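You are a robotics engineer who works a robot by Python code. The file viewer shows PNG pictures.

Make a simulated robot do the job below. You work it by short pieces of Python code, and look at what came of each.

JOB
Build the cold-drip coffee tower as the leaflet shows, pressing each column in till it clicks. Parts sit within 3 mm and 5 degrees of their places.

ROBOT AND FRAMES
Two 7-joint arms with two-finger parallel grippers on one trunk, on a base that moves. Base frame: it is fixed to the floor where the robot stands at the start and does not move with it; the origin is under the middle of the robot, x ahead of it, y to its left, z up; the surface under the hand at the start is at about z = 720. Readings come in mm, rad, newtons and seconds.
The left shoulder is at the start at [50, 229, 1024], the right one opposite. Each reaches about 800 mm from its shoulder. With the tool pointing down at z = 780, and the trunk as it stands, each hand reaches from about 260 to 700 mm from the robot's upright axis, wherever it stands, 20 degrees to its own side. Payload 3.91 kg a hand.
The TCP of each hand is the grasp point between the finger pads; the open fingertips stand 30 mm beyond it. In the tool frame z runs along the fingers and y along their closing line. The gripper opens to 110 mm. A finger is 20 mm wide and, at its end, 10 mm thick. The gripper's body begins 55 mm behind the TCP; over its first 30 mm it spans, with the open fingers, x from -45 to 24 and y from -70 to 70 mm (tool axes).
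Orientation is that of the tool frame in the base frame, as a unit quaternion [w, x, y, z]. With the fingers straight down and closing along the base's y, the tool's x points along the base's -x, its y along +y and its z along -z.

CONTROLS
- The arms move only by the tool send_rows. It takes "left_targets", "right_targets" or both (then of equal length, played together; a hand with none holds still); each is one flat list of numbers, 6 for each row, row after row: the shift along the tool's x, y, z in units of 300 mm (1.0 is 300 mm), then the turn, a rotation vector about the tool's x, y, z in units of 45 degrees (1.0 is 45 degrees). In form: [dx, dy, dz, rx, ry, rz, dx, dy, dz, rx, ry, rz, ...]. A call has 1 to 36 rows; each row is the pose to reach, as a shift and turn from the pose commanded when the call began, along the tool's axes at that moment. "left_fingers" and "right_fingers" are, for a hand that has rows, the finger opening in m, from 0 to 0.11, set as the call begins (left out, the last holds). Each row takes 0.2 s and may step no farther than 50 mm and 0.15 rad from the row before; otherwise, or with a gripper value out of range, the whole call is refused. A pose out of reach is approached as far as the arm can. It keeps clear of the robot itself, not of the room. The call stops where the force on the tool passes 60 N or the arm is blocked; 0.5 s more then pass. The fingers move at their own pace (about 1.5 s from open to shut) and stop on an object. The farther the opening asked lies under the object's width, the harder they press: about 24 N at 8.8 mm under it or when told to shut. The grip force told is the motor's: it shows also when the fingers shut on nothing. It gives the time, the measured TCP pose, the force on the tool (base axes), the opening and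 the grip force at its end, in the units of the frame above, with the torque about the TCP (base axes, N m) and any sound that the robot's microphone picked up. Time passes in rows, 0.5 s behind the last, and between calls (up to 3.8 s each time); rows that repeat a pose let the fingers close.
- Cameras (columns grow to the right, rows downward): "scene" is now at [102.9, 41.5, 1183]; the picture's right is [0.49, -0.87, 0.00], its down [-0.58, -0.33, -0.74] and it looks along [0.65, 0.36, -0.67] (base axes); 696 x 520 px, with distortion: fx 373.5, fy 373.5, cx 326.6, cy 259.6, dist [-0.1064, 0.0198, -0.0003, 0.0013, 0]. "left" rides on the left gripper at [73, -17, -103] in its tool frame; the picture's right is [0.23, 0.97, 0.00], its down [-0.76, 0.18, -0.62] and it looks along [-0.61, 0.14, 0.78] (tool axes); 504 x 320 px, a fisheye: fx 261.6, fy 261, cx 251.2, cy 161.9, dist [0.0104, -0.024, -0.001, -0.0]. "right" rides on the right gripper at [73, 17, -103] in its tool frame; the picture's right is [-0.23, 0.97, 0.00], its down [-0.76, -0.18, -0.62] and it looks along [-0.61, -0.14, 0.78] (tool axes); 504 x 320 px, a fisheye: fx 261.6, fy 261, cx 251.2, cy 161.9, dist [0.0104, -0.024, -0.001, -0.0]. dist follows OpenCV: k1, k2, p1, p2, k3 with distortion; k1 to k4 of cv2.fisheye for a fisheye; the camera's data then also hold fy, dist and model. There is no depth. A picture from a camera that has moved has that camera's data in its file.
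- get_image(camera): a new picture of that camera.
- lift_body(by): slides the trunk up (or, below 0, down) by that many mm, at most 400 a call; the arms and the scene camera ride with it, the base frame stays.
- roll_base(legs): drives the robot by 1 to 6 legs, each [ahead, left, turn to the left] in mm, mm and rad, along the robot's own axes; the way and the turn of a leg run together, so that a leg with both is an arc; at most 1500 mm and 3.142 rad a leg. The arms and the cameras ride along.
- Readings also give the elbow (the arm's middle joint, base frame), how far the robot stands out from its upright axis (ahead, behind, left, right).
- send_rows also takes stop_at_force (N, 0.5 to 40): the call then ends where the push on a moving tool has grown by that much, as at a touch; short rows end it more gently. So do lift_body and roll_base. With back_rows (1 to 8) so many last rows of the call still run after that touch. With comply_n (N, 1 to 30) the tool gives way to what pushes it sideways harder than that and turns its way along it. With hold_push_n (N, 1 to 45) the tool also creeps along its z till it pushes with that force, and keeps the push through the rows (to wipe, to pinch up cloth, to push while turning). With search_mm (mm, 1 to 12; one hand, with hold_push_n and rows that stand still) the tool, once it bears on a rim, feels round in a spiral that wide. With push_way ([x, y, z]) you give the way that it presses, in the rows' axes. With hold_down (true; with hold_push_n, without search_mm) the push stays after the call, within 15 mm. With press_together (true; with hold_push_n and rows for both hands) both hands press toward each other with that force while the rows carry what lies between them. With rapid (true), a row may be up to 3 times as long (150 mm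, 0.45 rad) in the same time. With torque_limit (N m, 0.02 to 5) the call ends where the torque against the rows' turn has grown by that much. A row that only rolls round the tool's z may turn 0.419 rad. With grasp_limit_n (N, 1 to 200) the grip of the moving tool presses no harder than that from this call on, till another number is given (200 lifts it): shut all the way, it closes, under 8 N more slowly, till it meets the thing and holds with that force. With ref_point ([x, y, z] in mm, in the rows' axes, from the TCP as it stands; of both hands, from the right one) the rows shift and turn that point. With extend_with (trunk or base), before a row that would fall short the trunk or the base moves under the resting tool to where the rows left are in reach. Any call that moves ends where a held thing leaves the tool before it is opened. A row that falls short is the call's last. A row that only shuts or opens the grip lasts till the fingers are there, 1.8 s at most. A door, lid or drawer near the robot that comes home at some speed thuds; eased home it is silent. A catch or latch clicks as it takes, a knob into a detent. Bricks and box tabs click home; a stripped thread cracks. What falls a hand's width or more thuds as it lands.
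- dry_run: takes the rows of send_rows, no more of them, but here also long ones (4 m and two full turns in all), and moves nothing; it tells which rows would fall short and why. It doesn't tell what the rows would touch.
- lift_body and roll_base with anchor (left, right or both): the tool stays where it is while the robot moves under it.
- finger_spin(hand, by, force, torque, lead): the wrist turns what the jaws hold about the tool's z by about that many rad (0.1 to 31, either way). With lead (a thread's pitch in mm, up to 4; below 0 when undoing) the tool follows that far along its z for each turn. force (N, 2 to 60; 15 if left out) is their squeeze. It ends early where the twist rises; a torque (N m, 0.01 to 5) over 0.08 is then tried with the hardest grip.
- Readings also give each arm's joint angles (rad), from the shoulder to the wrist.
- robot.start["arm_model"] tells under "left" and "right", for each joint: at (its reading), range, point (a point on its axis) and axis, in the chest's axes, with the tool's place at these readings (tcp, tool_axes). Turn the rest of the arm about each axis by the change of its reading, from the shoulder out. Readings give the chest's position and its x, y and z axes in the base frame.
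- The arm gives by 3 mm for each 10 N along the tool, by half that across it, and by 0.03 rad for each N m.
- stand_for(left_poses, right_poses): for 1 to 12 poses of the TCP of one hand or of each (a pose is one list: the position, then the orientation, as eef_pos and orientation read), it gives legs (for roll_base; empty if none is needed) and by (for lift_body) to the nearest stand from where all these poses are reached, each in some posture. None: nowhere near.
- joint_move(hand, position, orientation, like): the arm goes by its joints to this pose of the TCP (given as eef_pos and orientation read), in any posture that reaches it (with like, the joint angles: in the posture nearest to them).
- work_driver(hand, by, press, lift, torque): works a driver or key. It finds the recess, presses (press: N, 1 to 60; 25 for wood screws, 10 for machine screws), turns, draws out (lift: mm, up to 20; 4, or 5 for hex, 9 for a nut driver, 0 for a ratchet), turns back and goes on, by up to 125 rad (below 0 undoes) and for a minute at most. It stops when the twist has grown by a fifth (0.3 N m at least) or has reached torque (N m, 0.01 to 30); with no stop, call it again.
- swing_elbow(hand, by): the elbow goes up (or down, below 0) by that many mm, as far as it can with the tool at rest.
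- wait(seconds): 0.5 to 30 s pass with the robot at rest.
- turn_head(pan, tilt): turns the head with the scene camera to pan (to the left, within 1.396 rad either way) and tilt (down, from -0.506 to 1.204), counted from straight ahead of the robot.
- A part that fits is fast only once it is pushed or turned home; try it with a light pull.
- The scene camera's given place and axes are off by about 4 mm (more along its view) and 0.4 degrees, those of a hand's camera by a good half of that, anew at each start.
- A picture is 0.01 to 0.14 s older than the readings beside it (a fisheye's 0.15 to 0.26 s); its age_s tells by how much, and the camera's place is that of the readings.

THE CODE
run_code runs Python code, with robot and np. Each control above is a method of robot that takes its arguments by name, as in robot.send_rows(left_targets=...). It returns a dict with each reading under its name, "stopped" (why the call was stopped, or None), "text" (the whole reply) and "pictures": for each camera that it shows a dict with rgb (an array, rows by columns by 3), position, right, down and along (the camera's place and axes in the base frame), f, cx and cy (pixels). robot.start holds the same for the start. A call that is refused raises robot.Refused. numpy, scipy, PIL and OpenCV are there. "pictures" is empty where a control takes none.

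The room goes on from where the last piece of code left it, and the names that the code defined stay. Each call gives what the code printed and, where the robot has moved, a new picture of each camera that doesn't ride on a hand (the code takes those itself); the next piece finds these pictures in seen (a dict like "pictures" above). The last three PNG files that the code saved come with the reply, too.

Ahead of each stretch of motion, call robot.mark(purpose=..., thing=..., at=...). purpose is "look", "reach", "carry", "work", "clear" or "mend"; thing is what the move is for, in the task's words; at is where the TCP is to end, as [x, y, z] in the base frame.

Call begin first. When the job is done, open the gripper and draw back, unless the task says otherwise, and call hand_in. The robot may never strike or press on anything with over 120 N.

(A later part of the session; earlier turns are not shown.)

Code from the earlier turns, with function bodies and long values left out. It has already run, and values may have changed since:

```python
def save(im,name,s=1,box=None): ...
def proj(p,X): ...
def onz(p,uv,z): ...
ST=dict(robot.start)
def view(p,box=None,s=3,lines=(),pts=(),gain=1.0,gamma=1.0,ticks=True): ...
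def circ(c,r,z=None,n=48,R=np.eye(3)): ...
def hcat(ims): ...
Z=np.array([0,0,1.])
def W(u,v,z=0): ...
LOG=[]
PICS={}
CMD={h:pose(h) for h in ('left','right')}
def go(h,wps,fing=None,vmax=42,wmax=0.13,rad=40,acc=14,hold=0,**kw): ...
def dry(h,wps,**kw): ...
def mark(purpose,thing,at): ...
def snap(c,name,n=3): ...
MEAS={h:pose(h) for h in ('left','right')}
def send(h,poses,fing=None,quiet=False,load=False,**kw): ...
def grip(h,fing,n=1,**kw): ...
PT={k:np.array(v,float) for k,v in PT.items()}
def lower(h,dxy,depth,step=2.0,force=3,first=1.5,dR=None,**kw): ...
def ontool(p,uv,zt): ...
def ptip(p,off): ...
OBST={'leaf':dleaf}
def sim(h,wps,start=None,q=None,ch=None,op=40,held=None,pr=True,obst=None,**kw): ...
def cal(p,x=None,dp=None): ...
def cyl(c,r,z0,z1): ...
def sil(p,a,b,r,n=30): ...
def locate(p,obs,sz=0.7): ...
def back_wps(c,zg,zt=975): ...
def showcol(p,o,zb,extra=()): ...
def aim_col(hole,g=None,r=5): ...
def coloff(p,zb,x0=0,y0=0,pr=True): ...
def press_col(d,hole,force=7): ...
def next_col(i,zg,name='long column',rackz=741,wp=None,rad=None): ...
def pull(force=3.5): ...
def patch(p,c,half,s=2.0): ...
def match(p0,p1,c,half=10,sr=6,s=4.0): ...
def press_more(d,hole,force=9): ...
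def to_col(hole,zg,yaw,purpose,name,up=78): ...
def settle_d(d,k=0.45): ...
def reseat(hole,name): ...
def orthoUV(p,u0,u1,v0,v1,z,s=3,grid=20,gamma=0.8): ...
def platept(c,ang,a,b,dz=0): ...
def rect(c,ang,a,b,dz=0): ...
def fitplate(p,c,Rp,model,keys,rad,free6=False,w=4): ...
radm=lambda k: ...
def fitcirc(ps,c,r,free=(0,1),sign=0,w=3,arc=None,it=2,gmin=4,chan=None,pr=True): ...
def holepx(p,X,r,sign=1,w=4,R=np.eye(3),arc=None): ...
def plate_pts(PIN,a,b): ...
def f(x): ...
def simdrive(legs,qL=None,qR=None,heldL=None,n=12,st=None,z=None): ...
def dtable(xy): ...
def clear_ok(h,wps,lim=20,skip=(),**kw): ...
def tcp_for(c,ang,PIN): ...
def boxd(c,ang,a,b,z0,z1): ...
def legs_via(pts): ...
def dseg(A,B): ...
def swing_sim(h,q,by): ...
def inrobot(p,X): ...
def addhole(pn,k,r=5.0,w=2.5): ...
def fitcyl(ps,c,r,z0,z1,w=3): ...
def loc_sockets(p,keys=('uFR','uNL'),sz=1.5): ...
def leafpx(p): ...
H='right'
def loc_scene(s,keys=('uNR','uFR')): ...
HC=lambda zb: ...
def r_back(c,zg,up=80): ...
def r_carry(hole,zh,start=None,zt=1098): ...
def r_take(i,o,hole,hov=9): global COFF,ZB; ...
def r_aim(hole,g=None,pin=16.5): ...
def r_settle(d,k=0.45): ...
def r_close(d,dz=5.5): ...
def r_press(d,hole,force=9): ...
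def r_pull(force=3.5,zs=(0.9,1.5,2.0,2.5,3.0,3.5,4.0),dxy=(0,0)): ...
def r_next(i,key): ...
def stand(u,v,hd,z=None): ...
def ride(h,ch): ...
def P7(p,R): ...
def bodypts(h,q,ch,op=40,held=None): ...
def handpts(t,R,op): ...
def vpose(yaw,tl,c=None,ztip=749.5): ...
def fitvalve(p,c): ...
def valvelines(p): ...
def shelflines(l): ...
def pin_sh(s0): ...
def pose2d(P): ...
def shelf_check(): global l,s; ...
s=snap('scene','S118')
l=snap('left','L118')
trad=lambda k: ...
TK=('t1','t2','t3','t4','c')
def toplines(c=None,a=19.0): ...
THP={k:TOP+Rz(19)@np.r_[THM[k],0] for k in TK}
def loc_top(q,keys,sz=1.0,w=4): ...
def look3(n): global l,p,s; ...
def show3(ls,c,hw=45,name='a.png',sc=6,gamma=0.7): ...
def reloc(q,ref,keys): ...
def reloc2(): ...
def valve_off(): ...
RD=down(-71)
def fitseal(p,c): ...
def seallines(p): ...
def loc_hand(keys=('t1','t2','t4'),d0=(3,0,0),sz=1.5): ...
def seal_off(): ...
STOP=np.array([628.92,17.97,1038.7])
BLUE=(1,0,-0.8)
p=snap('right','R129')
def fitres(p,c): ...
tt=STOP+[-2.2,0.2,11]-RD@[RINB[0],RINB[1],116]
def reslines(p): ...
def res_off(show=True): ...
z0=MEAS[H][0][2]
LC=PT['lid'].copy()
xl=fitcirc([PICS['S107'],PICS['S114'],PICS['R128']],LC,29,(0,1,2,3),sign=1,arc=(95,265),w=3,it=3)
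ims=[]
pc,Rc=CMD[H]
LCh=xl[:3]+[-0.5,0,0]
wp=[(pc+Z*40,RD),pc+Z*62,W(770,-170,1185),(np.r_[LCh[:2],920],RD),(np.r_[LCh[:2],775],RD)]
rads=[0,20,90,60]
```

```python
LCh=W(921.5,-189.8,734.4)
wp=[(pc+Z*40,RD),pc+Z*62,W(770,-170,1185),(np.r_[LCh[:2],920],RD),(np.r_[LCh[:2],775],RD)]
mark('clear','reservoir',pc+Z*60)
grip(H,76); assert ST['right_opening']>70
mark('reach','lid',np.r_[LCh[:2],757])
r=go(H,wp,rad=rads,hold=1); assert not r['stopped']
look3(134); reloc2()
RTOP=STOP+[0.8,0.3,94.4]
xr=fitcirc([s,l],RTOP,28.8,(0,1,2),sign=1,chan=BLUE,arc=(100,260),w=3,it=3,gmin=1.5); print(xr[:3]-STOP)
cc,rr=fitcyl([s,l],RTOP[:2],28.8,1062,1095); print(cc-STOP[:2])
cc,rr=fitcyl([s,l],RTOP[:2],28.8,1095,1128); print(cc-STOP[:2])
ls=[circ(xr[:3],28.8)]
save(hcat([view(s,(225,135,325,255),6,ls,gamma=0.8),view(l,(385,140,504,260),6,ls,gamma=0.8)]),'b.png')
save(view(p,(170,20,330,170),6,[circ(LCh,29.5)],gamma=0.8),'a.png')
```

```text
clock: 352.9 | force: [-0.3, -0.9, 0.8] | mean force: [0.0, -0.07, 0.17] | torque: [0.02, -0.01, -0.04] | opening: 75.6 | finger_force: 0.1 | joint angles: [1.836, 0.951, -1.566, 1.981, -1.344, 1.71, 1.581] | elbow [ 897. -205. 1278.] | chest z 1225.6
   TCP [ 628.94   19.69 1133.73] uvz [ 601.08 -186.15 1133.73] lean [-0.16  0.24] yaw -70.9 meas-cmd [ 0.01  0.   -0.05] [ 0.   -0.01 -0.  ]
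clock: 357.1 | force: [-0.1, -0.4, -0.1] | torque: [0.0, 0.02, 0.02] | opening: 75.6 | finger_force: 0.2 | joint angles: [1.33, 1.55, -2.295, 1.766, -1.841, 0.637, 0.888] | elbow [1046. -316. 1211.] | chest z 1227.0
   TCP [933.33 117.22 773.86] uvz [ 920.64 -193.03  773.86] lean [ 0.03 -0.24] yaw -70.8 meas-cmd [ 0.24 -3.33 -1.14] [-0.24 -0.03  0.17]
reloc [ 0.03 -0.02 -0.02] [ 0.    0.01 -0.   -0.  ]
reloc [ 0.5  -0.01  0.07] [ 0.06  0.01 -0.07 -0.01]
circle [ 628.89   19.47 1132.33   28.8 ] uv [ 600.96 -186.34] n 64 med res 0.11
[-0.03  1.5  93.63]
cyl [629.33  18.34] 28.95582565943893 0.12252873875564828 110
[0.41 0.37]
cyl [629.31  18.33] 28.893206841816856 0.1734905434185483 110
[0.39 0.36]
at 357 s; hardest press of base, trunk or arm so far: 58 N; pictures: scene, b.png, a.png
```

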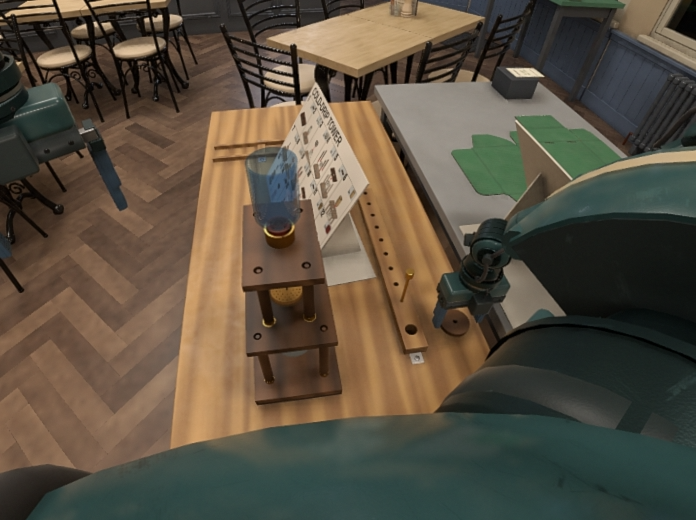

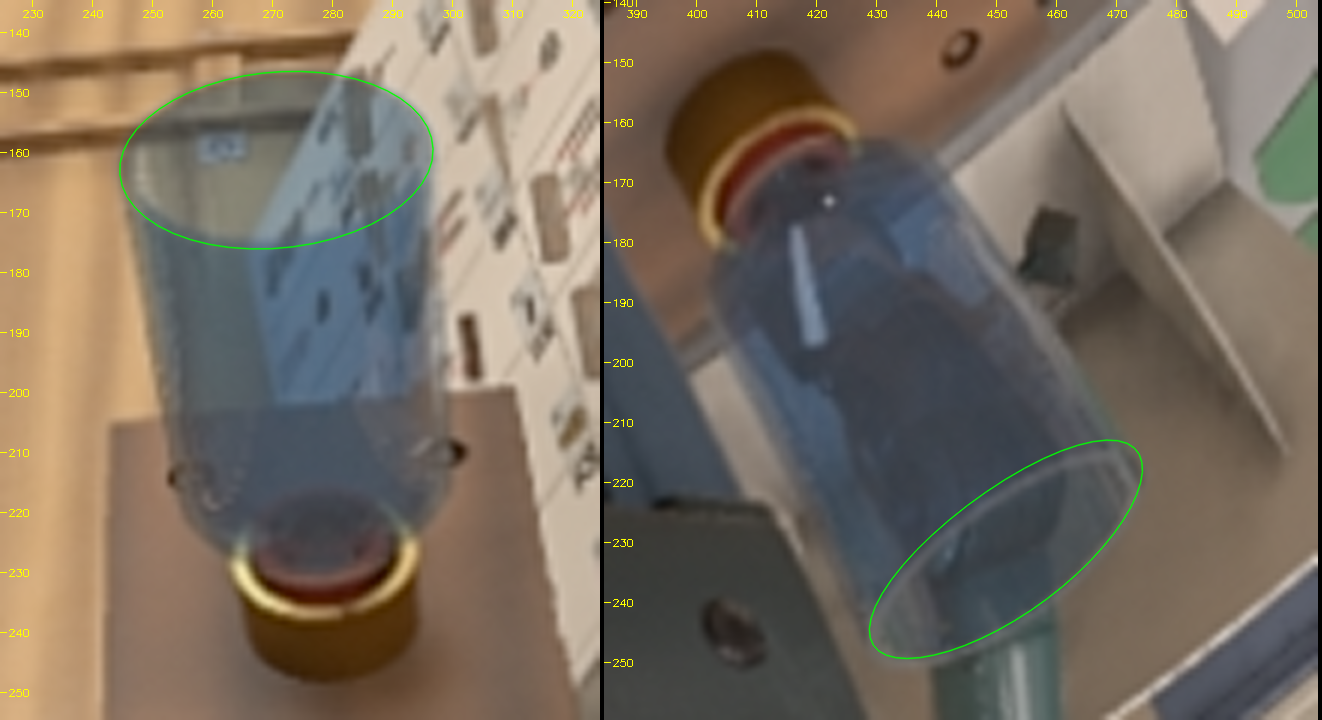

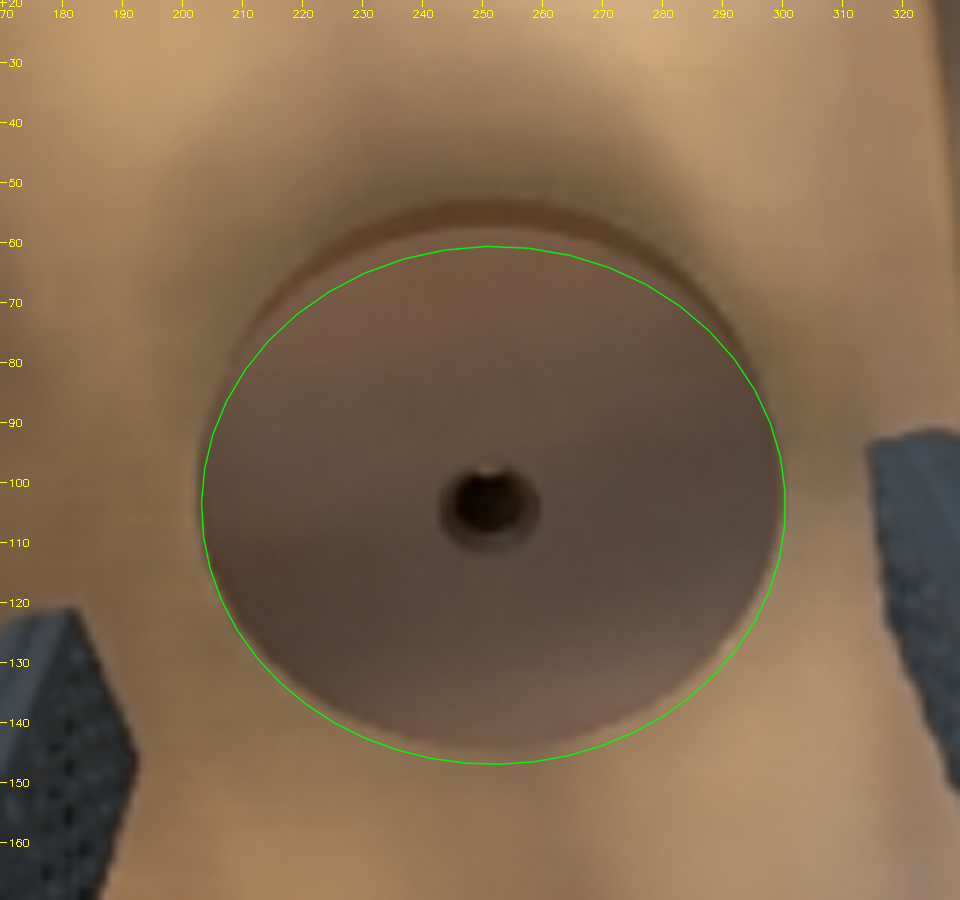

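```python
RTOP=STOP+[0.4,0.4,94.4]
c0=onz(p,(251.2,104.5),734.4)
x=fitcirc([p],c0,29.7,(0,1,3),sign=1,arc=(80,280),w=3,it=3)
xn_=fitcirc([p],x[:3],x[3],(2,),sign=-1,arc=(-45,45),w=2,it=3,gmin=2)
xb=fitcirc([p],x[:3]-Z*8,x[3],(2,),sign=1,arc=(-50,50),w=2.5,it=3,gmin=2)
xh=fitcirc([p],x[:3],5,(0,1,3),sign=0,w=2,it=3,gmin=2)
xh2=fitcirc([p],x[:3]-Z*2,3.2,(2,3),sign=1,w=1.5,it=3,gmin=2)
x3=fitcirc([p,PICS['R128'],PICS['R130'],PICS['S127']],x[:3],x[3],(0,1,2,3),sign=1,arc=(95,265),w=3,it=3)
LR=x[3]; LCp=x[:3].copy()
d=LCp-ptip(p,[0,-0.7,22.3]); e=MEAS[H][0]-LOG[-1]['cmd'][1][0]
pc,Rc=CMD[H]; tg=pc+d+0.45*e; print(d,e,tg)
assert np.abs(d[:2]).max()<8 and 754<tg[2]<760
r=go(H,[np.r_[tg[:2],pc[2]-7],tg],vmax=8,acc=5,rad=3,hold=1); assert not r['stopped']
p=snap('right','R135')
def fitlid(p,c):
    t,R=p['tcp']
    x=fitcirc([p],c,LR,(0,1),sign=1,arc=(80,280),w=5,it=3,pr=False)
    x=fitcirc([p],x[:3],LR,(0,1,2),sign=1,arc=(70,290),w=2.5,it=3)
    print('lid top in tool',R.T@(x[:3]-t)); return x
x=fitlid(p,LCp)
save(view(p,(170,40,330,170),6,[circ(x[:3],LR),(circ(x[:3]-Z*8,LR),1),circ(x[:3],5)],gamma=0.8),'a.png')
```

```text
circle [932.49 122.46 734.4   29.46] uv [ 921.55 -187.8 ] n 40 med res 0.09
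circle [932.49 122.46 734.21  29.46] uv [ 921.55 -187.8 ] n 18 med res 0.1
circle [932.49 122.46 724.29  29.46] uv [ 921.55 -187.8 ] n 20 med res 0.08
circle [932.56 122.18 734.4    4.93] uv [ 921.53 -188.09] n 72 med res 0.19
circle [932.49 122.46 732.83   3.52] uv [ 921.55 -187.8 ] n 66 med res 0.11
circle [933.17 121.11 734.41  29.03] uv [ 921.76 -189.3 ] n 128 med res 0.4
[  0.38   5.14 -17.22] [ 0.24 -3.33 -1.14] [933.7  122.53 756.7 ]
clock: 358.2 | force: [0.2, -1.3, -0.2] | torque: [0.01, -0.02, 0.01] | opening: 75.6 | finger_force: 0.0 | joint angles: [1.288, 1.491, -2.313, 1.702, -1.813, 0.569, 0.89] | elbow [1037. -304. 1204.] | chest z 1227.0
   TCP [934.8  120.4  757.16] uvz [ 923.07 -190.5   757.16] lean [ 0.03 -0.25] yaw -71.0 meas-cmd [ 1.1  -2.13  0.47] [-0.13 -0.01 -0.04]
circle [932.36 121.12 732.95  29.46] uv [ 921.   -189.03] n 39 med res 0.11
lid top in tool [ 1.38 -1.8  23.88]
at 358 s; hardest press of base, trunk or arm so far: 58 N; pictures: scene, a.png
```

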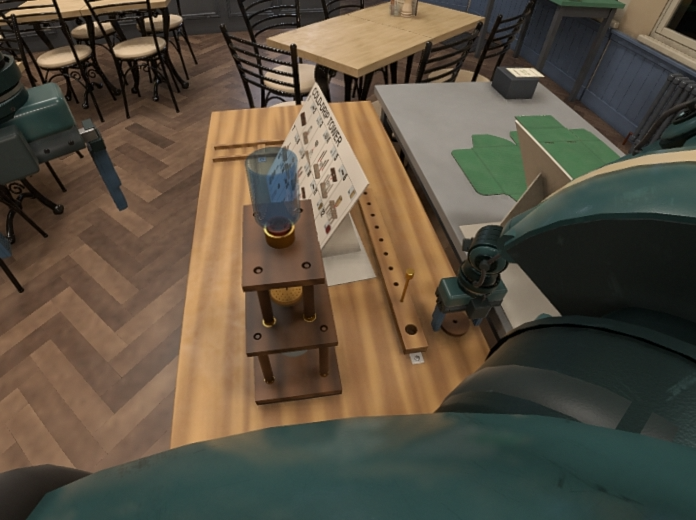

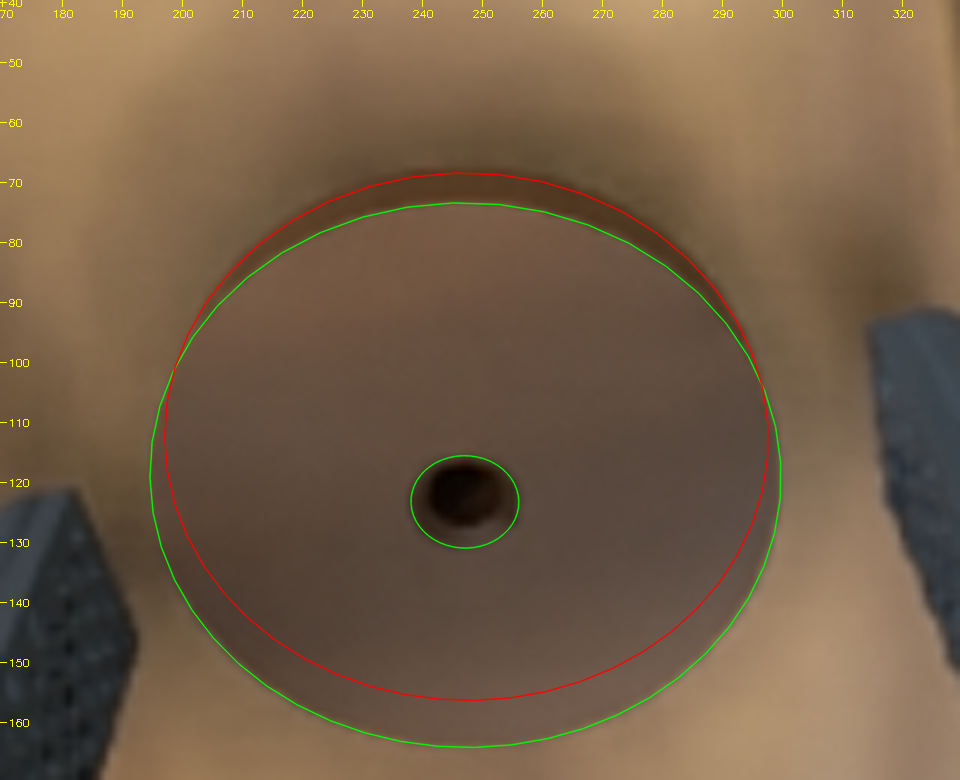

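```python
pc,Rc=CMD[H]
send(H,[(pc+Rc@[1.0,-0.8,1.5],Rc)]*3,0,load=True)
assert 55<ST['right_opening']<61
g=snap('right','R136'); LR=ST['right_opening']/2+0.1; print(LR)
x=fitcirc([g],x[:3],LR,(0,1),sign=1,arc=[(60,75),(115,245),(285,300)],w=4,it=3)
x=fitcirc([g],x[:3],LR,(0,1,2),sign=0,arc=[(-40,40),(115,245)],w=1.5,it=3)
t,R=g['tcp']; LIN=R.T@(x[:3]-t); ZL=MEAS[H][0][2]-720; print(LIN,ZL)
assert np.abs(LIN-[0,-0.7,22]).max()<3
pc,Rc=CMD[H]
tt=RTOP+[-1.6,0,9]-RD@[LIN[0],LIN[1],ZL]
wp=[(pc+Z*150,RD),W(850,-170,1150),W(730,-180,1215),np.r_[tt[:2],1215],(tt,RD)]
rads=[70,70,55,25]
HL=([[24*np.cos(a),24*np.sin(a),30] for a in np.linspace(0,6.28,12)],6)
assert clear_ok(H,wp,5,skip=('held-table','fing-table'),op=58,held=HL,rad=rads)
mark('carry','lid',tt-Z*14)
r=go(H,wp,rad=rads,hold=1); assert not r['stopped']
def lidlines(p):
    t,R=p['tcp']; return [(circ(t+R@LIN,LR,R=R),1),(circ(t+R@LIN,5,R=R),1),(circ(t+R@(LIN+[0,0,9.5]),LR,R=R),2)]
look3(137); reloc2()
for k in TK: print(k,proj(p,THP[k]))
show3(toplines()[:4]+[circ(RTOP,28.8)]+lidlines(p),RTOP,hw=50,sc=5.5)
save(view(p,(150,0,350,200),5,toplines()[:4],gamma=0.8),'b.png')
```

```text
clock: 359.4 | force: [0.8, 0.2, -0.2] | mean force: [-0.21, 0.14, 0.44] | torque: [0.02, 0.04, -0.01] | opening: 57.8 | finger_force: 24.0 | joint angles: [1.285, 1.484, -2.311, 1.696, -1.808, 0.567, 0.888] | elbow [1034. -301. 1204.] | chest z 1227.0
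   TCP [932.76 121.95 756.76] uvz [ 921.64 -188.37  756.76] lean [-0.01 -0.25] yaw -71.0 meas-cmd [-0.22 -0.55  1.41] [-0.08  0.03 -0.04]
29.0
circle [934.39 119.2  732.95  29.  ] uv [ 922.29 -191.5 ] n 12 med res 0.5
circle [931.3  122.08 739.18  29.  ] uv [ 920.31 -187.77] n 42 med res 0.09
[ 1.45 -0.36 18.24] 36.76045582588745
Traceback (most recent call last):
  File "code163", line 8, in <module>
    assert np.abs(LIN-[0,-0.7,22]).max()<3
           ^^^^^^^^^^^^^^^^^^^^^^^^^^^^^^^
AssertionError
at 359 s; hardest press of base, trunk or arm so far: 58 N; pictures: scene
```

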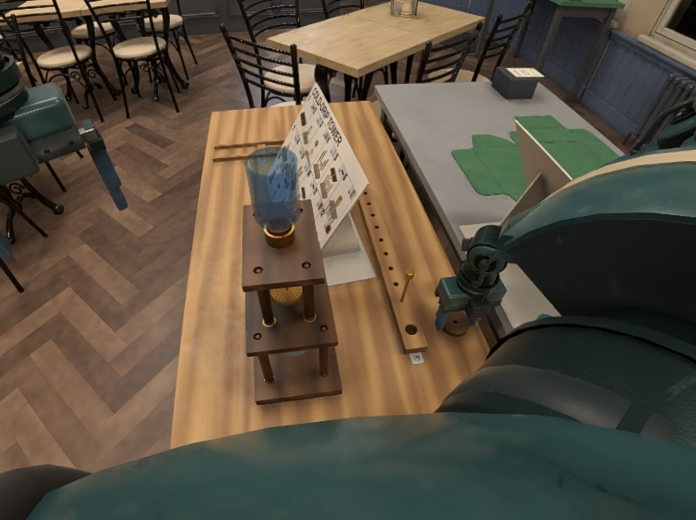

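```python
t,R=g['tcp']; LR=29.2
c=t+R@[0.3,-0.7,22.3]
xh=fitcirc([g],c,4.9,(0,1),sign=0,w=2.5,it=3,gmin=2)
x=fitcirc([g],xh[:3],LR,(0,1,2),sign=0,arc=[(-40,40),(115,245)],w=1.2,it=3,gmin=2)
print(R.T@(xh[:3]-t),R.T@(x[:3]-t))
save(hcat([view(g,(180,55,320,175),5,[circ(x[:3],LR),(circ(x[:3]-Z*9.5,LR),1),circ(xh[:3],4.9)],gamma=0.8),view(g,(180,55,320,175),5,[],gamma=0.8)]),'a.png')
```

```text
circle [930.64 121.89 735.12   4.9 ] uv [ 919.62 -187.74] n 38 med res 0.43
circle [934.27 121.17 729.79  29.2 ] uv [ 922.82 -189.6 ] n 14 med res 0.26
[ 1.51 -1.04 22.3 ] [-0.34  2.17 27.63]
at 359 s; hardest press of base, trunk or arm so far: 58 N; pictures: a.png
```

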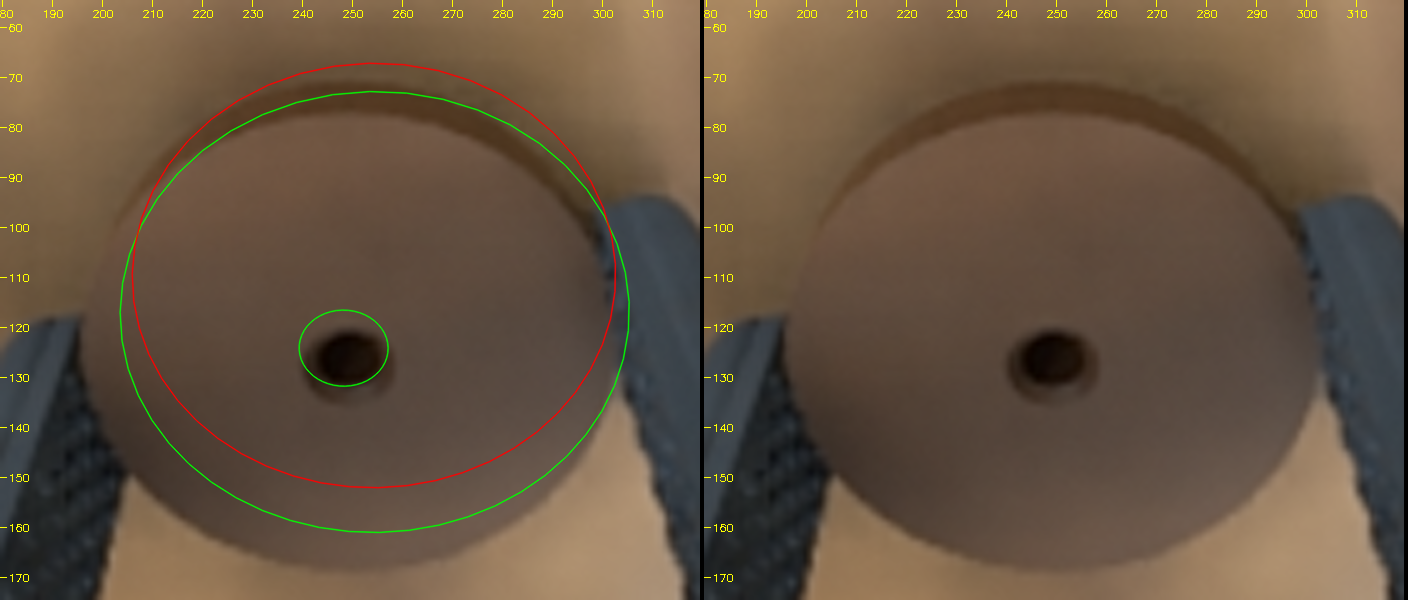

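```python
LR=29.0
c=t+R@ontool(g,(249.3,127.7),19)
x=fitcirc([g],c,LR,(0,1,2),sign=0,arc=[(-45,45),(115,245)],w=2,it=3,gmin=2)
LIN=R.T@(x[:3]-t); print(LIN, R.T@(c-t))
assert np.abs(LIN[:2]-(R.T@(c-t))[:2]).max()<1 and 16<LIN[2]<23
ZL=LIN[2]+16
pc,Rc=CMD[H]
tt=RTOP+[-1.6,0,10]-RD@[LIN[0],LIN[1],ZL]
wp=[(pc+Z*150,RD),W(850,-170,1150),W(730,-180,1215),np.r_[tt[:2],1215],(tt,RD)]
rads=[70,70,55,25]
HL=([[24*np.cos(a),24*np.sin(a),30] for a in np.linspace(0,6.28,12)],6)
assert clear_ok(H,wp,5,skip=('held-table','fing-table'),op=58,held=HL,rad=rads)
mark('carry','lid',tt-Z*14)
r=go(H,wp,rad=rads,hold=1); assert not r['stopped']
def lidlines(p):
    t,R=p['tcp']; return [(circ(t+R@LIN,LR,R=R),1),(circ(t+R@LIN,5,R=R),1),(circ(t+R@(LIN+[0,0,9.5]),LR,R=R),2)]
look3(137); reloc2()
for k in TK: print(k,proj(p,THP[k]))
show3(toplines()[:4]+[circ(RTOP,28.8)]+lidlines(p),RTOP,hw=50,sc=5.5)
save(view(p,(150,0,350,200),5,toplines()[:4],gamma=0.8),'b.png')
```

```text
circle [931.28 122.08 739.19  29.  ] uv [ 920.29 -187.76] n 44 med res 0.12
[ 1.46 -0.38 18.22] [ 1.15 -0.5  19.  ]
dry 20 every row is in reach
   clearance [('held-reserv', (7, 19)), ('fing-reserv', (11, 19)), ('fing-rackbar', (27, 0)), ('fore2-board2', (35, 0))] joint margin [1.11 0.64 0.26 0.36 1.03 0.   1.39]
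clock: 363.9 | force: [-0.1, 0.5, -0.2] | torque: [0.03, 0.0, 0.03] | opening: 57.8 | finger_force: 23.4 | joint angles: [1.904, 0.92, -1.517, 1.92, -1.26, 1.796, 1.58] | elbow [ 892. -203. 1295.] | chest z 1227.2
   TCP [ 627.78   17.49 1177.79] uvz [ 599.27 -187.85 1177.79] lean [ 0.   -0.21] yaw -71.0 meas-cmd [-0.77  0.38  0.46] [-0.21 -0.    0.04]
reloc [0.   0.02 0.05] [-0.01  0.01  0.01 -0.01]
reloc [ 0.32 -0.04  0.18] [ 0.02 -0.01 -0.02  0.02]
t1 [209.67  14.87]
t2 [235.83 104.05]
t3 [288.31  93.62]
t4 [269.81   0.94]
c [251.44  55.06]
at 364 s; hardest press of base, trunk or arm so far: 58 N; pictures: scene, a.png, b.png
```

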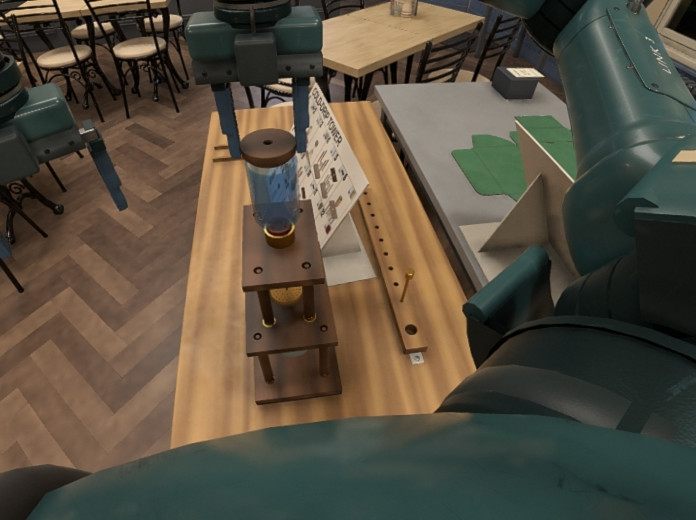

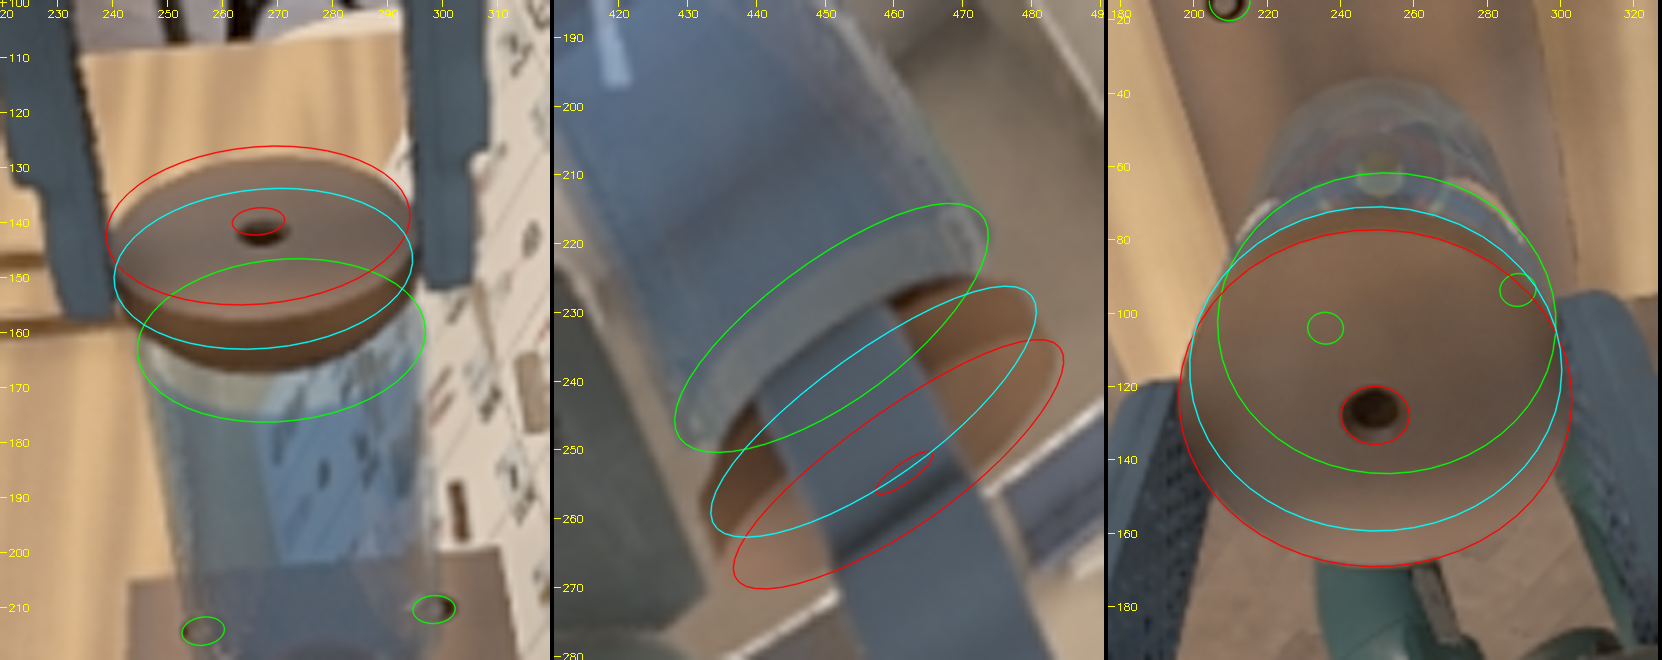

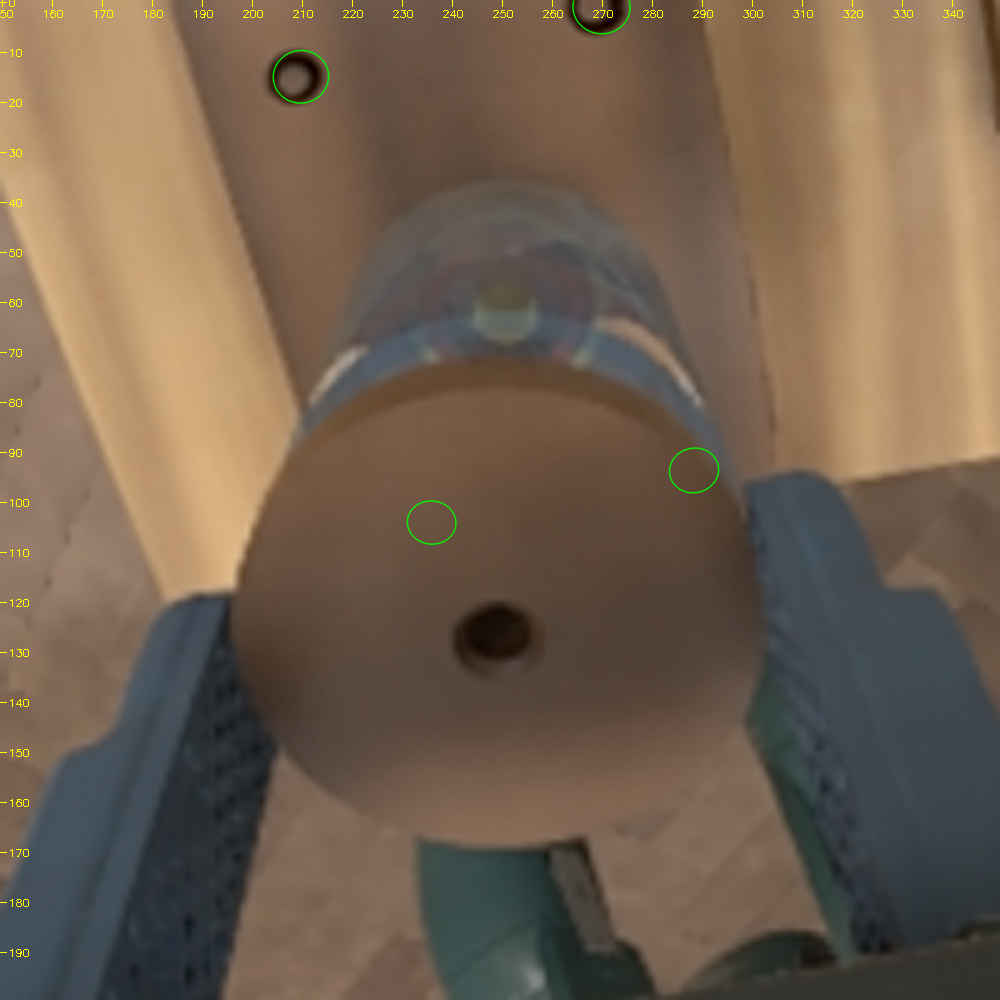

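```python
def loc_hand_res(d0=(1.5,0,0)):
    cal(p,None,np.array(d0,float))
    obs=[(THP['t1'],holepx(p,THP['t1'],5.65,w=4)[0])]
    F=RTOP-Z*76.8; xf=fitcirc([p],F,28.8,(0,1),sign=1,chan=BLUE,arc=(-62,62),w=3.5,it=3,pr=False,gmin=1); obs.append((F,proj(p,xf[:3])))
    return locate(p,obs,0.6)
def lid_off():
    reloc2(); loc_hand_res()
    t,R=p['tcp']; c=t+R@ontool(p,proj(p,t+R@LIN),21)
    x=fitcirc([s,l,p],c,29.6,(0,1,2,3),sign=0,arc=(112,248),w=2.5,it=3,gmin=2); print('top by all',x[:3]-RTOP,'in tool',R.T@(x[:3]-t))
    x2=fitcirc([s,l],x[:3],x[3],(0,1,2),sign=0,arc=(100,260),w=2,it=3,gmin=2,pr=False); print('top by s,l',x2[:3]-RTOP)
    xs=fitcirc([s],x[:3],x[3],(0,1),sign=0,arc=[(-70,70),(110,250)],w=1.5,it=3,gmin=2,pr=False); print('top by s',xs[:3]-RTOP)
    show3([circ(RTOP,28.8),(circ(x[:3],x[3]),1),(circ(x[:3]-Z*9.5,x[3]),2)],RTOP+Z*8,hw=38,sc=7)
    return x
x=lid_off()
```

```text
reloc [0.   0.02 0.05] [-0.01  0.01  0.01 -0.01]
reloc [ 0.32 -0.04  0.18] [ 0.02 -0.01 -0.02  0.02]
locate dp [1.58 0.13 1.39] res [-0.09 -0.32  0.07  0.27]
circle [ 628.98   16.2  1157.41   29.65] uv [ 599.98 -189.45] n 78 med res 0.2
top by all [-0.34 -2.17 24.31] in tool [-0.27 -1.11 21.35]
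top by s,l [-0.61 -1.78 24.18]
top by s [-0.56 -1.81 24.31]
at 364 s; hardest press of base, trunk or arm so far: 58 N; pictures: a.png
```

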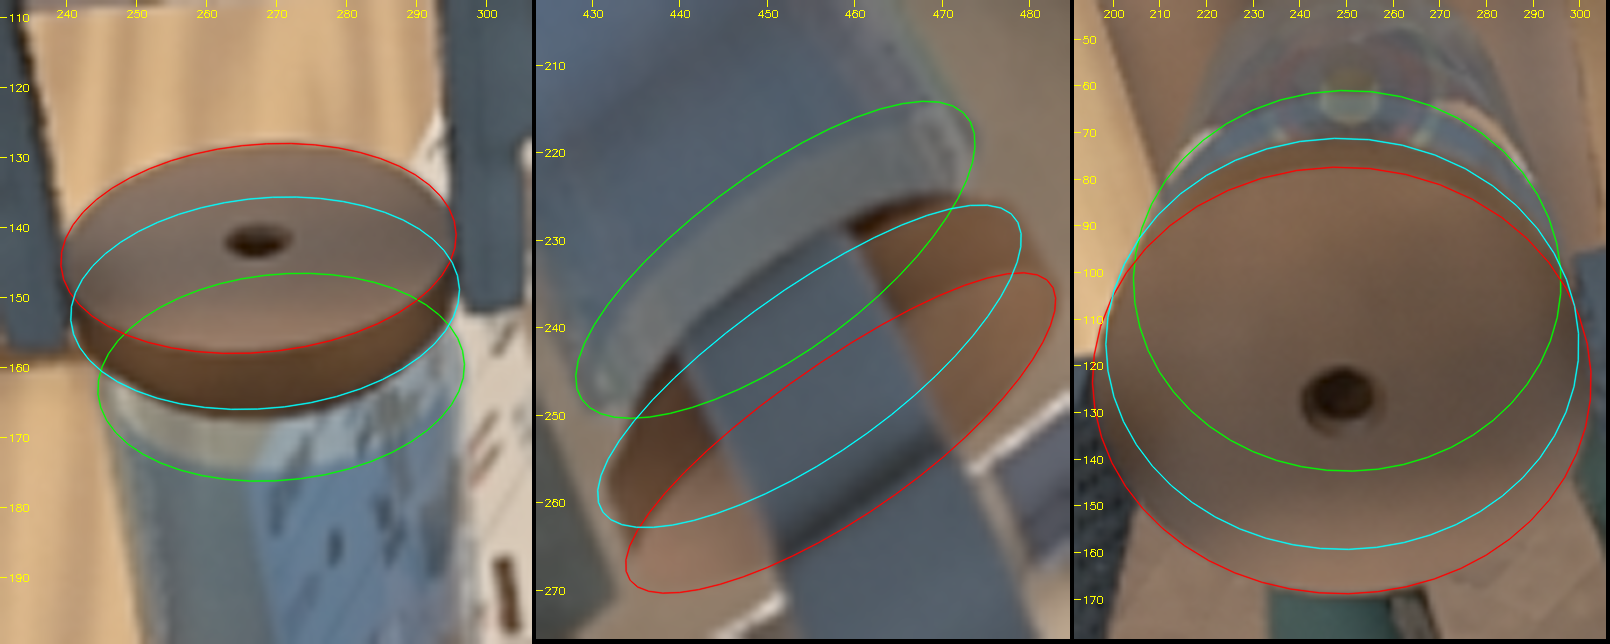

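```python
t,R=p['tcp']; LIN=R.T@(x[:3]-t); LR=29.6
r_close([0.25,1.95],6.5)
look3(138); x=lid_off()
```

```text
clock: 364.6 | force: [1.0, 0.3, -1.3] | torque: [0.06, -0.02, -0.02] | opening: 57.8 | finger_force: 23.7 | joint angles: [1.89, 0.929, -1.522, 1.925, -1.274, 1.784, 1.571] | elbow [ 893. -207. 1292.] | chest z 1227.2
   TCP [ 628.13   19.35 1171.18] uvz [ 600.2  -186.2  1171.18] lean [-0.04 -0.36] yaw -71.0 meas-cmd [-0.48  0.2   0.24] [-0.31  0.04  0.01]
reloc [0.02 0.09 0.03] [ 0.  0. -0. -0.]
reloc [ 0.49 -0.03  0.1 ] [ 0.04  0.02 -0.04 -0.01]
locate dp [2.72 0.59 3.45] res [-0.31 -0.2   0.24  0.19]
circle [ 629.63   17.32 1150.94   29.63] uv [ 600.97 -188.61] n 80 med res 0.22
top by all [ 0.31 -1.05 17.84] in tool [-2.03 -1.25 23.09]
top by s,l [ 0.32 -0.67 17.66]
top by s [ 0.26 -0.52 17.84]
at 365 s; hardest press of base, trunk or arm so far: 58 N; pictures: scene, a.png
```

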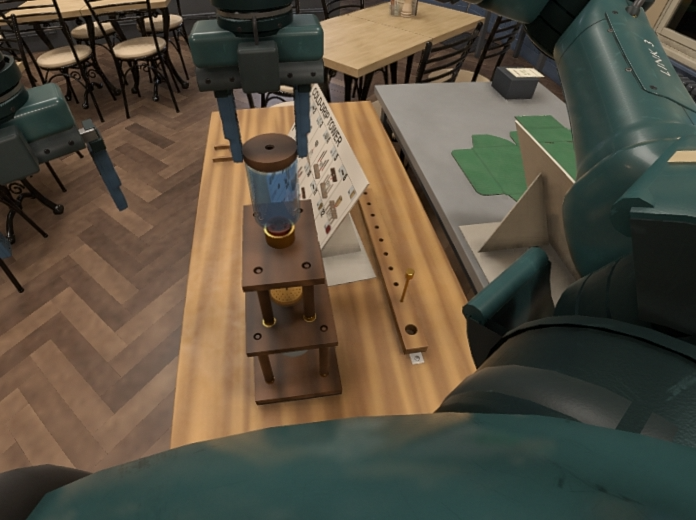

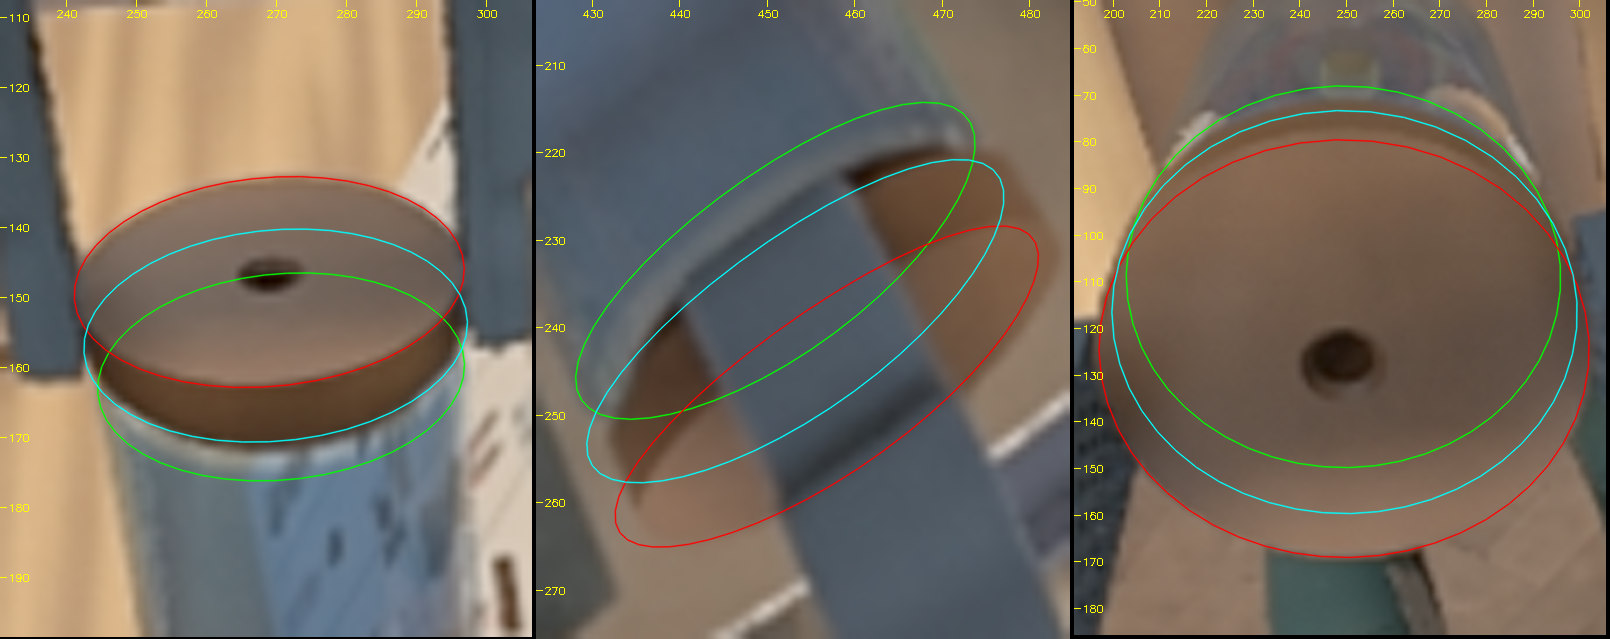

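```python
cc,rr=fitcyl([s,l],RTOP[:2],28.8,1095,1125); print('res',cc-RTOP[:2])
for a,b in ((1141,1149.5),):
    for q in (l,):
        for L in sil(q,np.r_[RTOP[:2],a],np.r_[RTOP[:2],b],29.6,5): print(proj(q,L)[[0,-1]])
def LS(q): return [(L,2) for L in sil(q,np.r_[RTOP[:2],1140],np.r_[RTOP[:2],1150.5],29.6,5)]+[L for L in sil(q,np.r_[RTOP[:2],1110],np.r_[RTOP[:2],1133],28.8,5)]+[(circ(np.r_[RTOP[:2],1150.3],29.6),1)]
save(hcat([view(l,(420,205,490,275),11,LS(l),gamma=0.8),view(s,(232,122,305,192),11,LS(s),gamma=0.8)]),'a.png')
```

```text
cyl [629.33  18.3 ] 28.854155127721153 0.19636357303750807 107
res [ 0.01 -0.07]
[[477.05 221.78]
 [480.69 228.3 ]]
[[430.39 254.23]
 [433.24 261.08]]
at 365 s; hardest press of base, trunk or arm so far: 58 N; pictures: a.png
```

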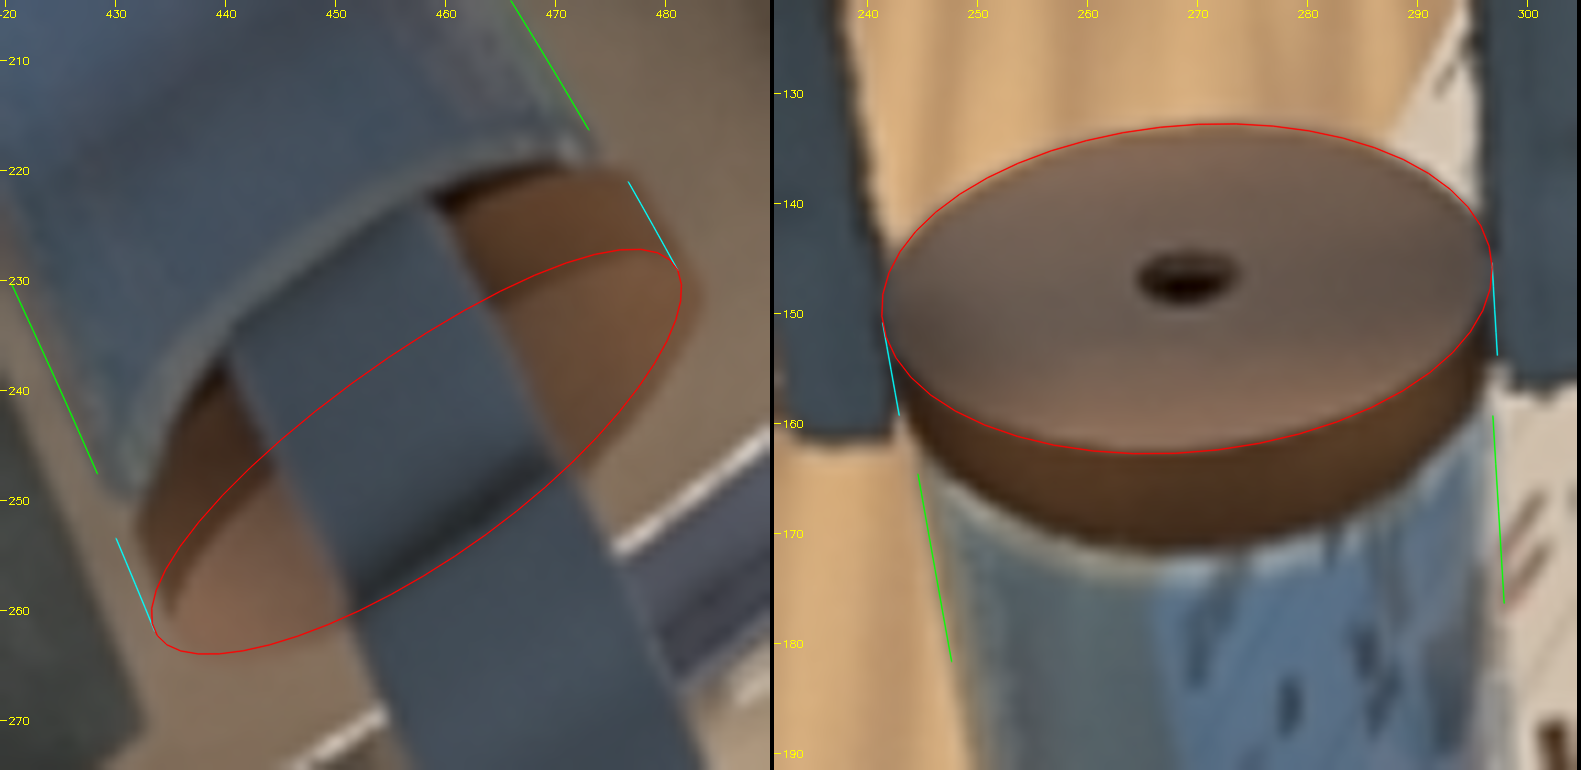

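```python
z0=MEAS[H][0][2]
r=lower(H,[0.15,-0.8],11,step=1.6,force=2.5,first=0.6)
print('went down',z0-MEAS[H][0][2])
look3(139); reloc2()
cc,rr=fitcyl([s,l],RTOP[:2],28.8,1095,1125); print('res top',cc-RTOP[:2])
c2,rr=fitcyl([s,l],RTOP[:2],28.8,1062,1095); print('res foot',c2-RTOP[:2])
x=fitcirc([s],np.r_[cc,1150-(z0-MEAS[H][0][2])],29.6,(2,),sign=0,arc=[(-70,70),(110,250)],w=2.5,it=3,gmin=2); print(x[2]-RTOP[2])
def LS(q): return [L for L in sil(q,np.r_[cc,1110],np.r_[cc,1133],28.8,5)]+[(circ(x[:3],29.6),1),(circ(np.r_[cc,1133.1],29.6),2)]
save(hcat([view(l,(415,200,485,270),11,LS(l),gamma=0.8),view(s,(232,122,305,192),11,LS(s),gamma=0.8)]),'a.png')
```

```text
clock: 366.6 | force: [0.4, -0.6, 1.3] | torque: [-0.01, -0.03, 0.03] | opening: 57.8 | finger_force: 23.6 | joint angles: [1.878, 0.934, -1.525, 1.939, -1.286, 1.772, 1.576] | stopped in row 7 (right hand): the force on the tool changed by as much as was asked; the commanded pose now lies on the row's line, as far along as the tool got | elbow [ 892. -203. 1288.] | chest z 1227.2
   TCP [ 628.82   18.36 1163.61] uvz [ 600.54 -187.36 1163.61] lean [ 0.06 -0.24] yaw -71.0 meas-cmd [ 0.16 -0.03  3.62] [-0.12 -0.06  0.02]
went down 7.574291339398542
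reloc [0.01 0.04 0.03] [-0.    0.01  0.   -0.01]
reloc [0.28 0.06 0.01] [ 0.08 -0.01 -0.09  0.01]
cyl [629.34  18.45] 28.924706407869195 0.15809015693622544 105
res top [0.02 0.08]
cyl [629.29  18.35] 28.960648283593876 0.1315575225733735 105
res foot [-0.03 -0.02]
circle [ 629.34   18.45 1142.95   29.6 ] uv [ 601.06 -187.45] n 53 med res 0.1
9.846013816211325
at 367 s; hardest press of base, trunk or arm so far: 58 N; pictures: scene, a.png
```

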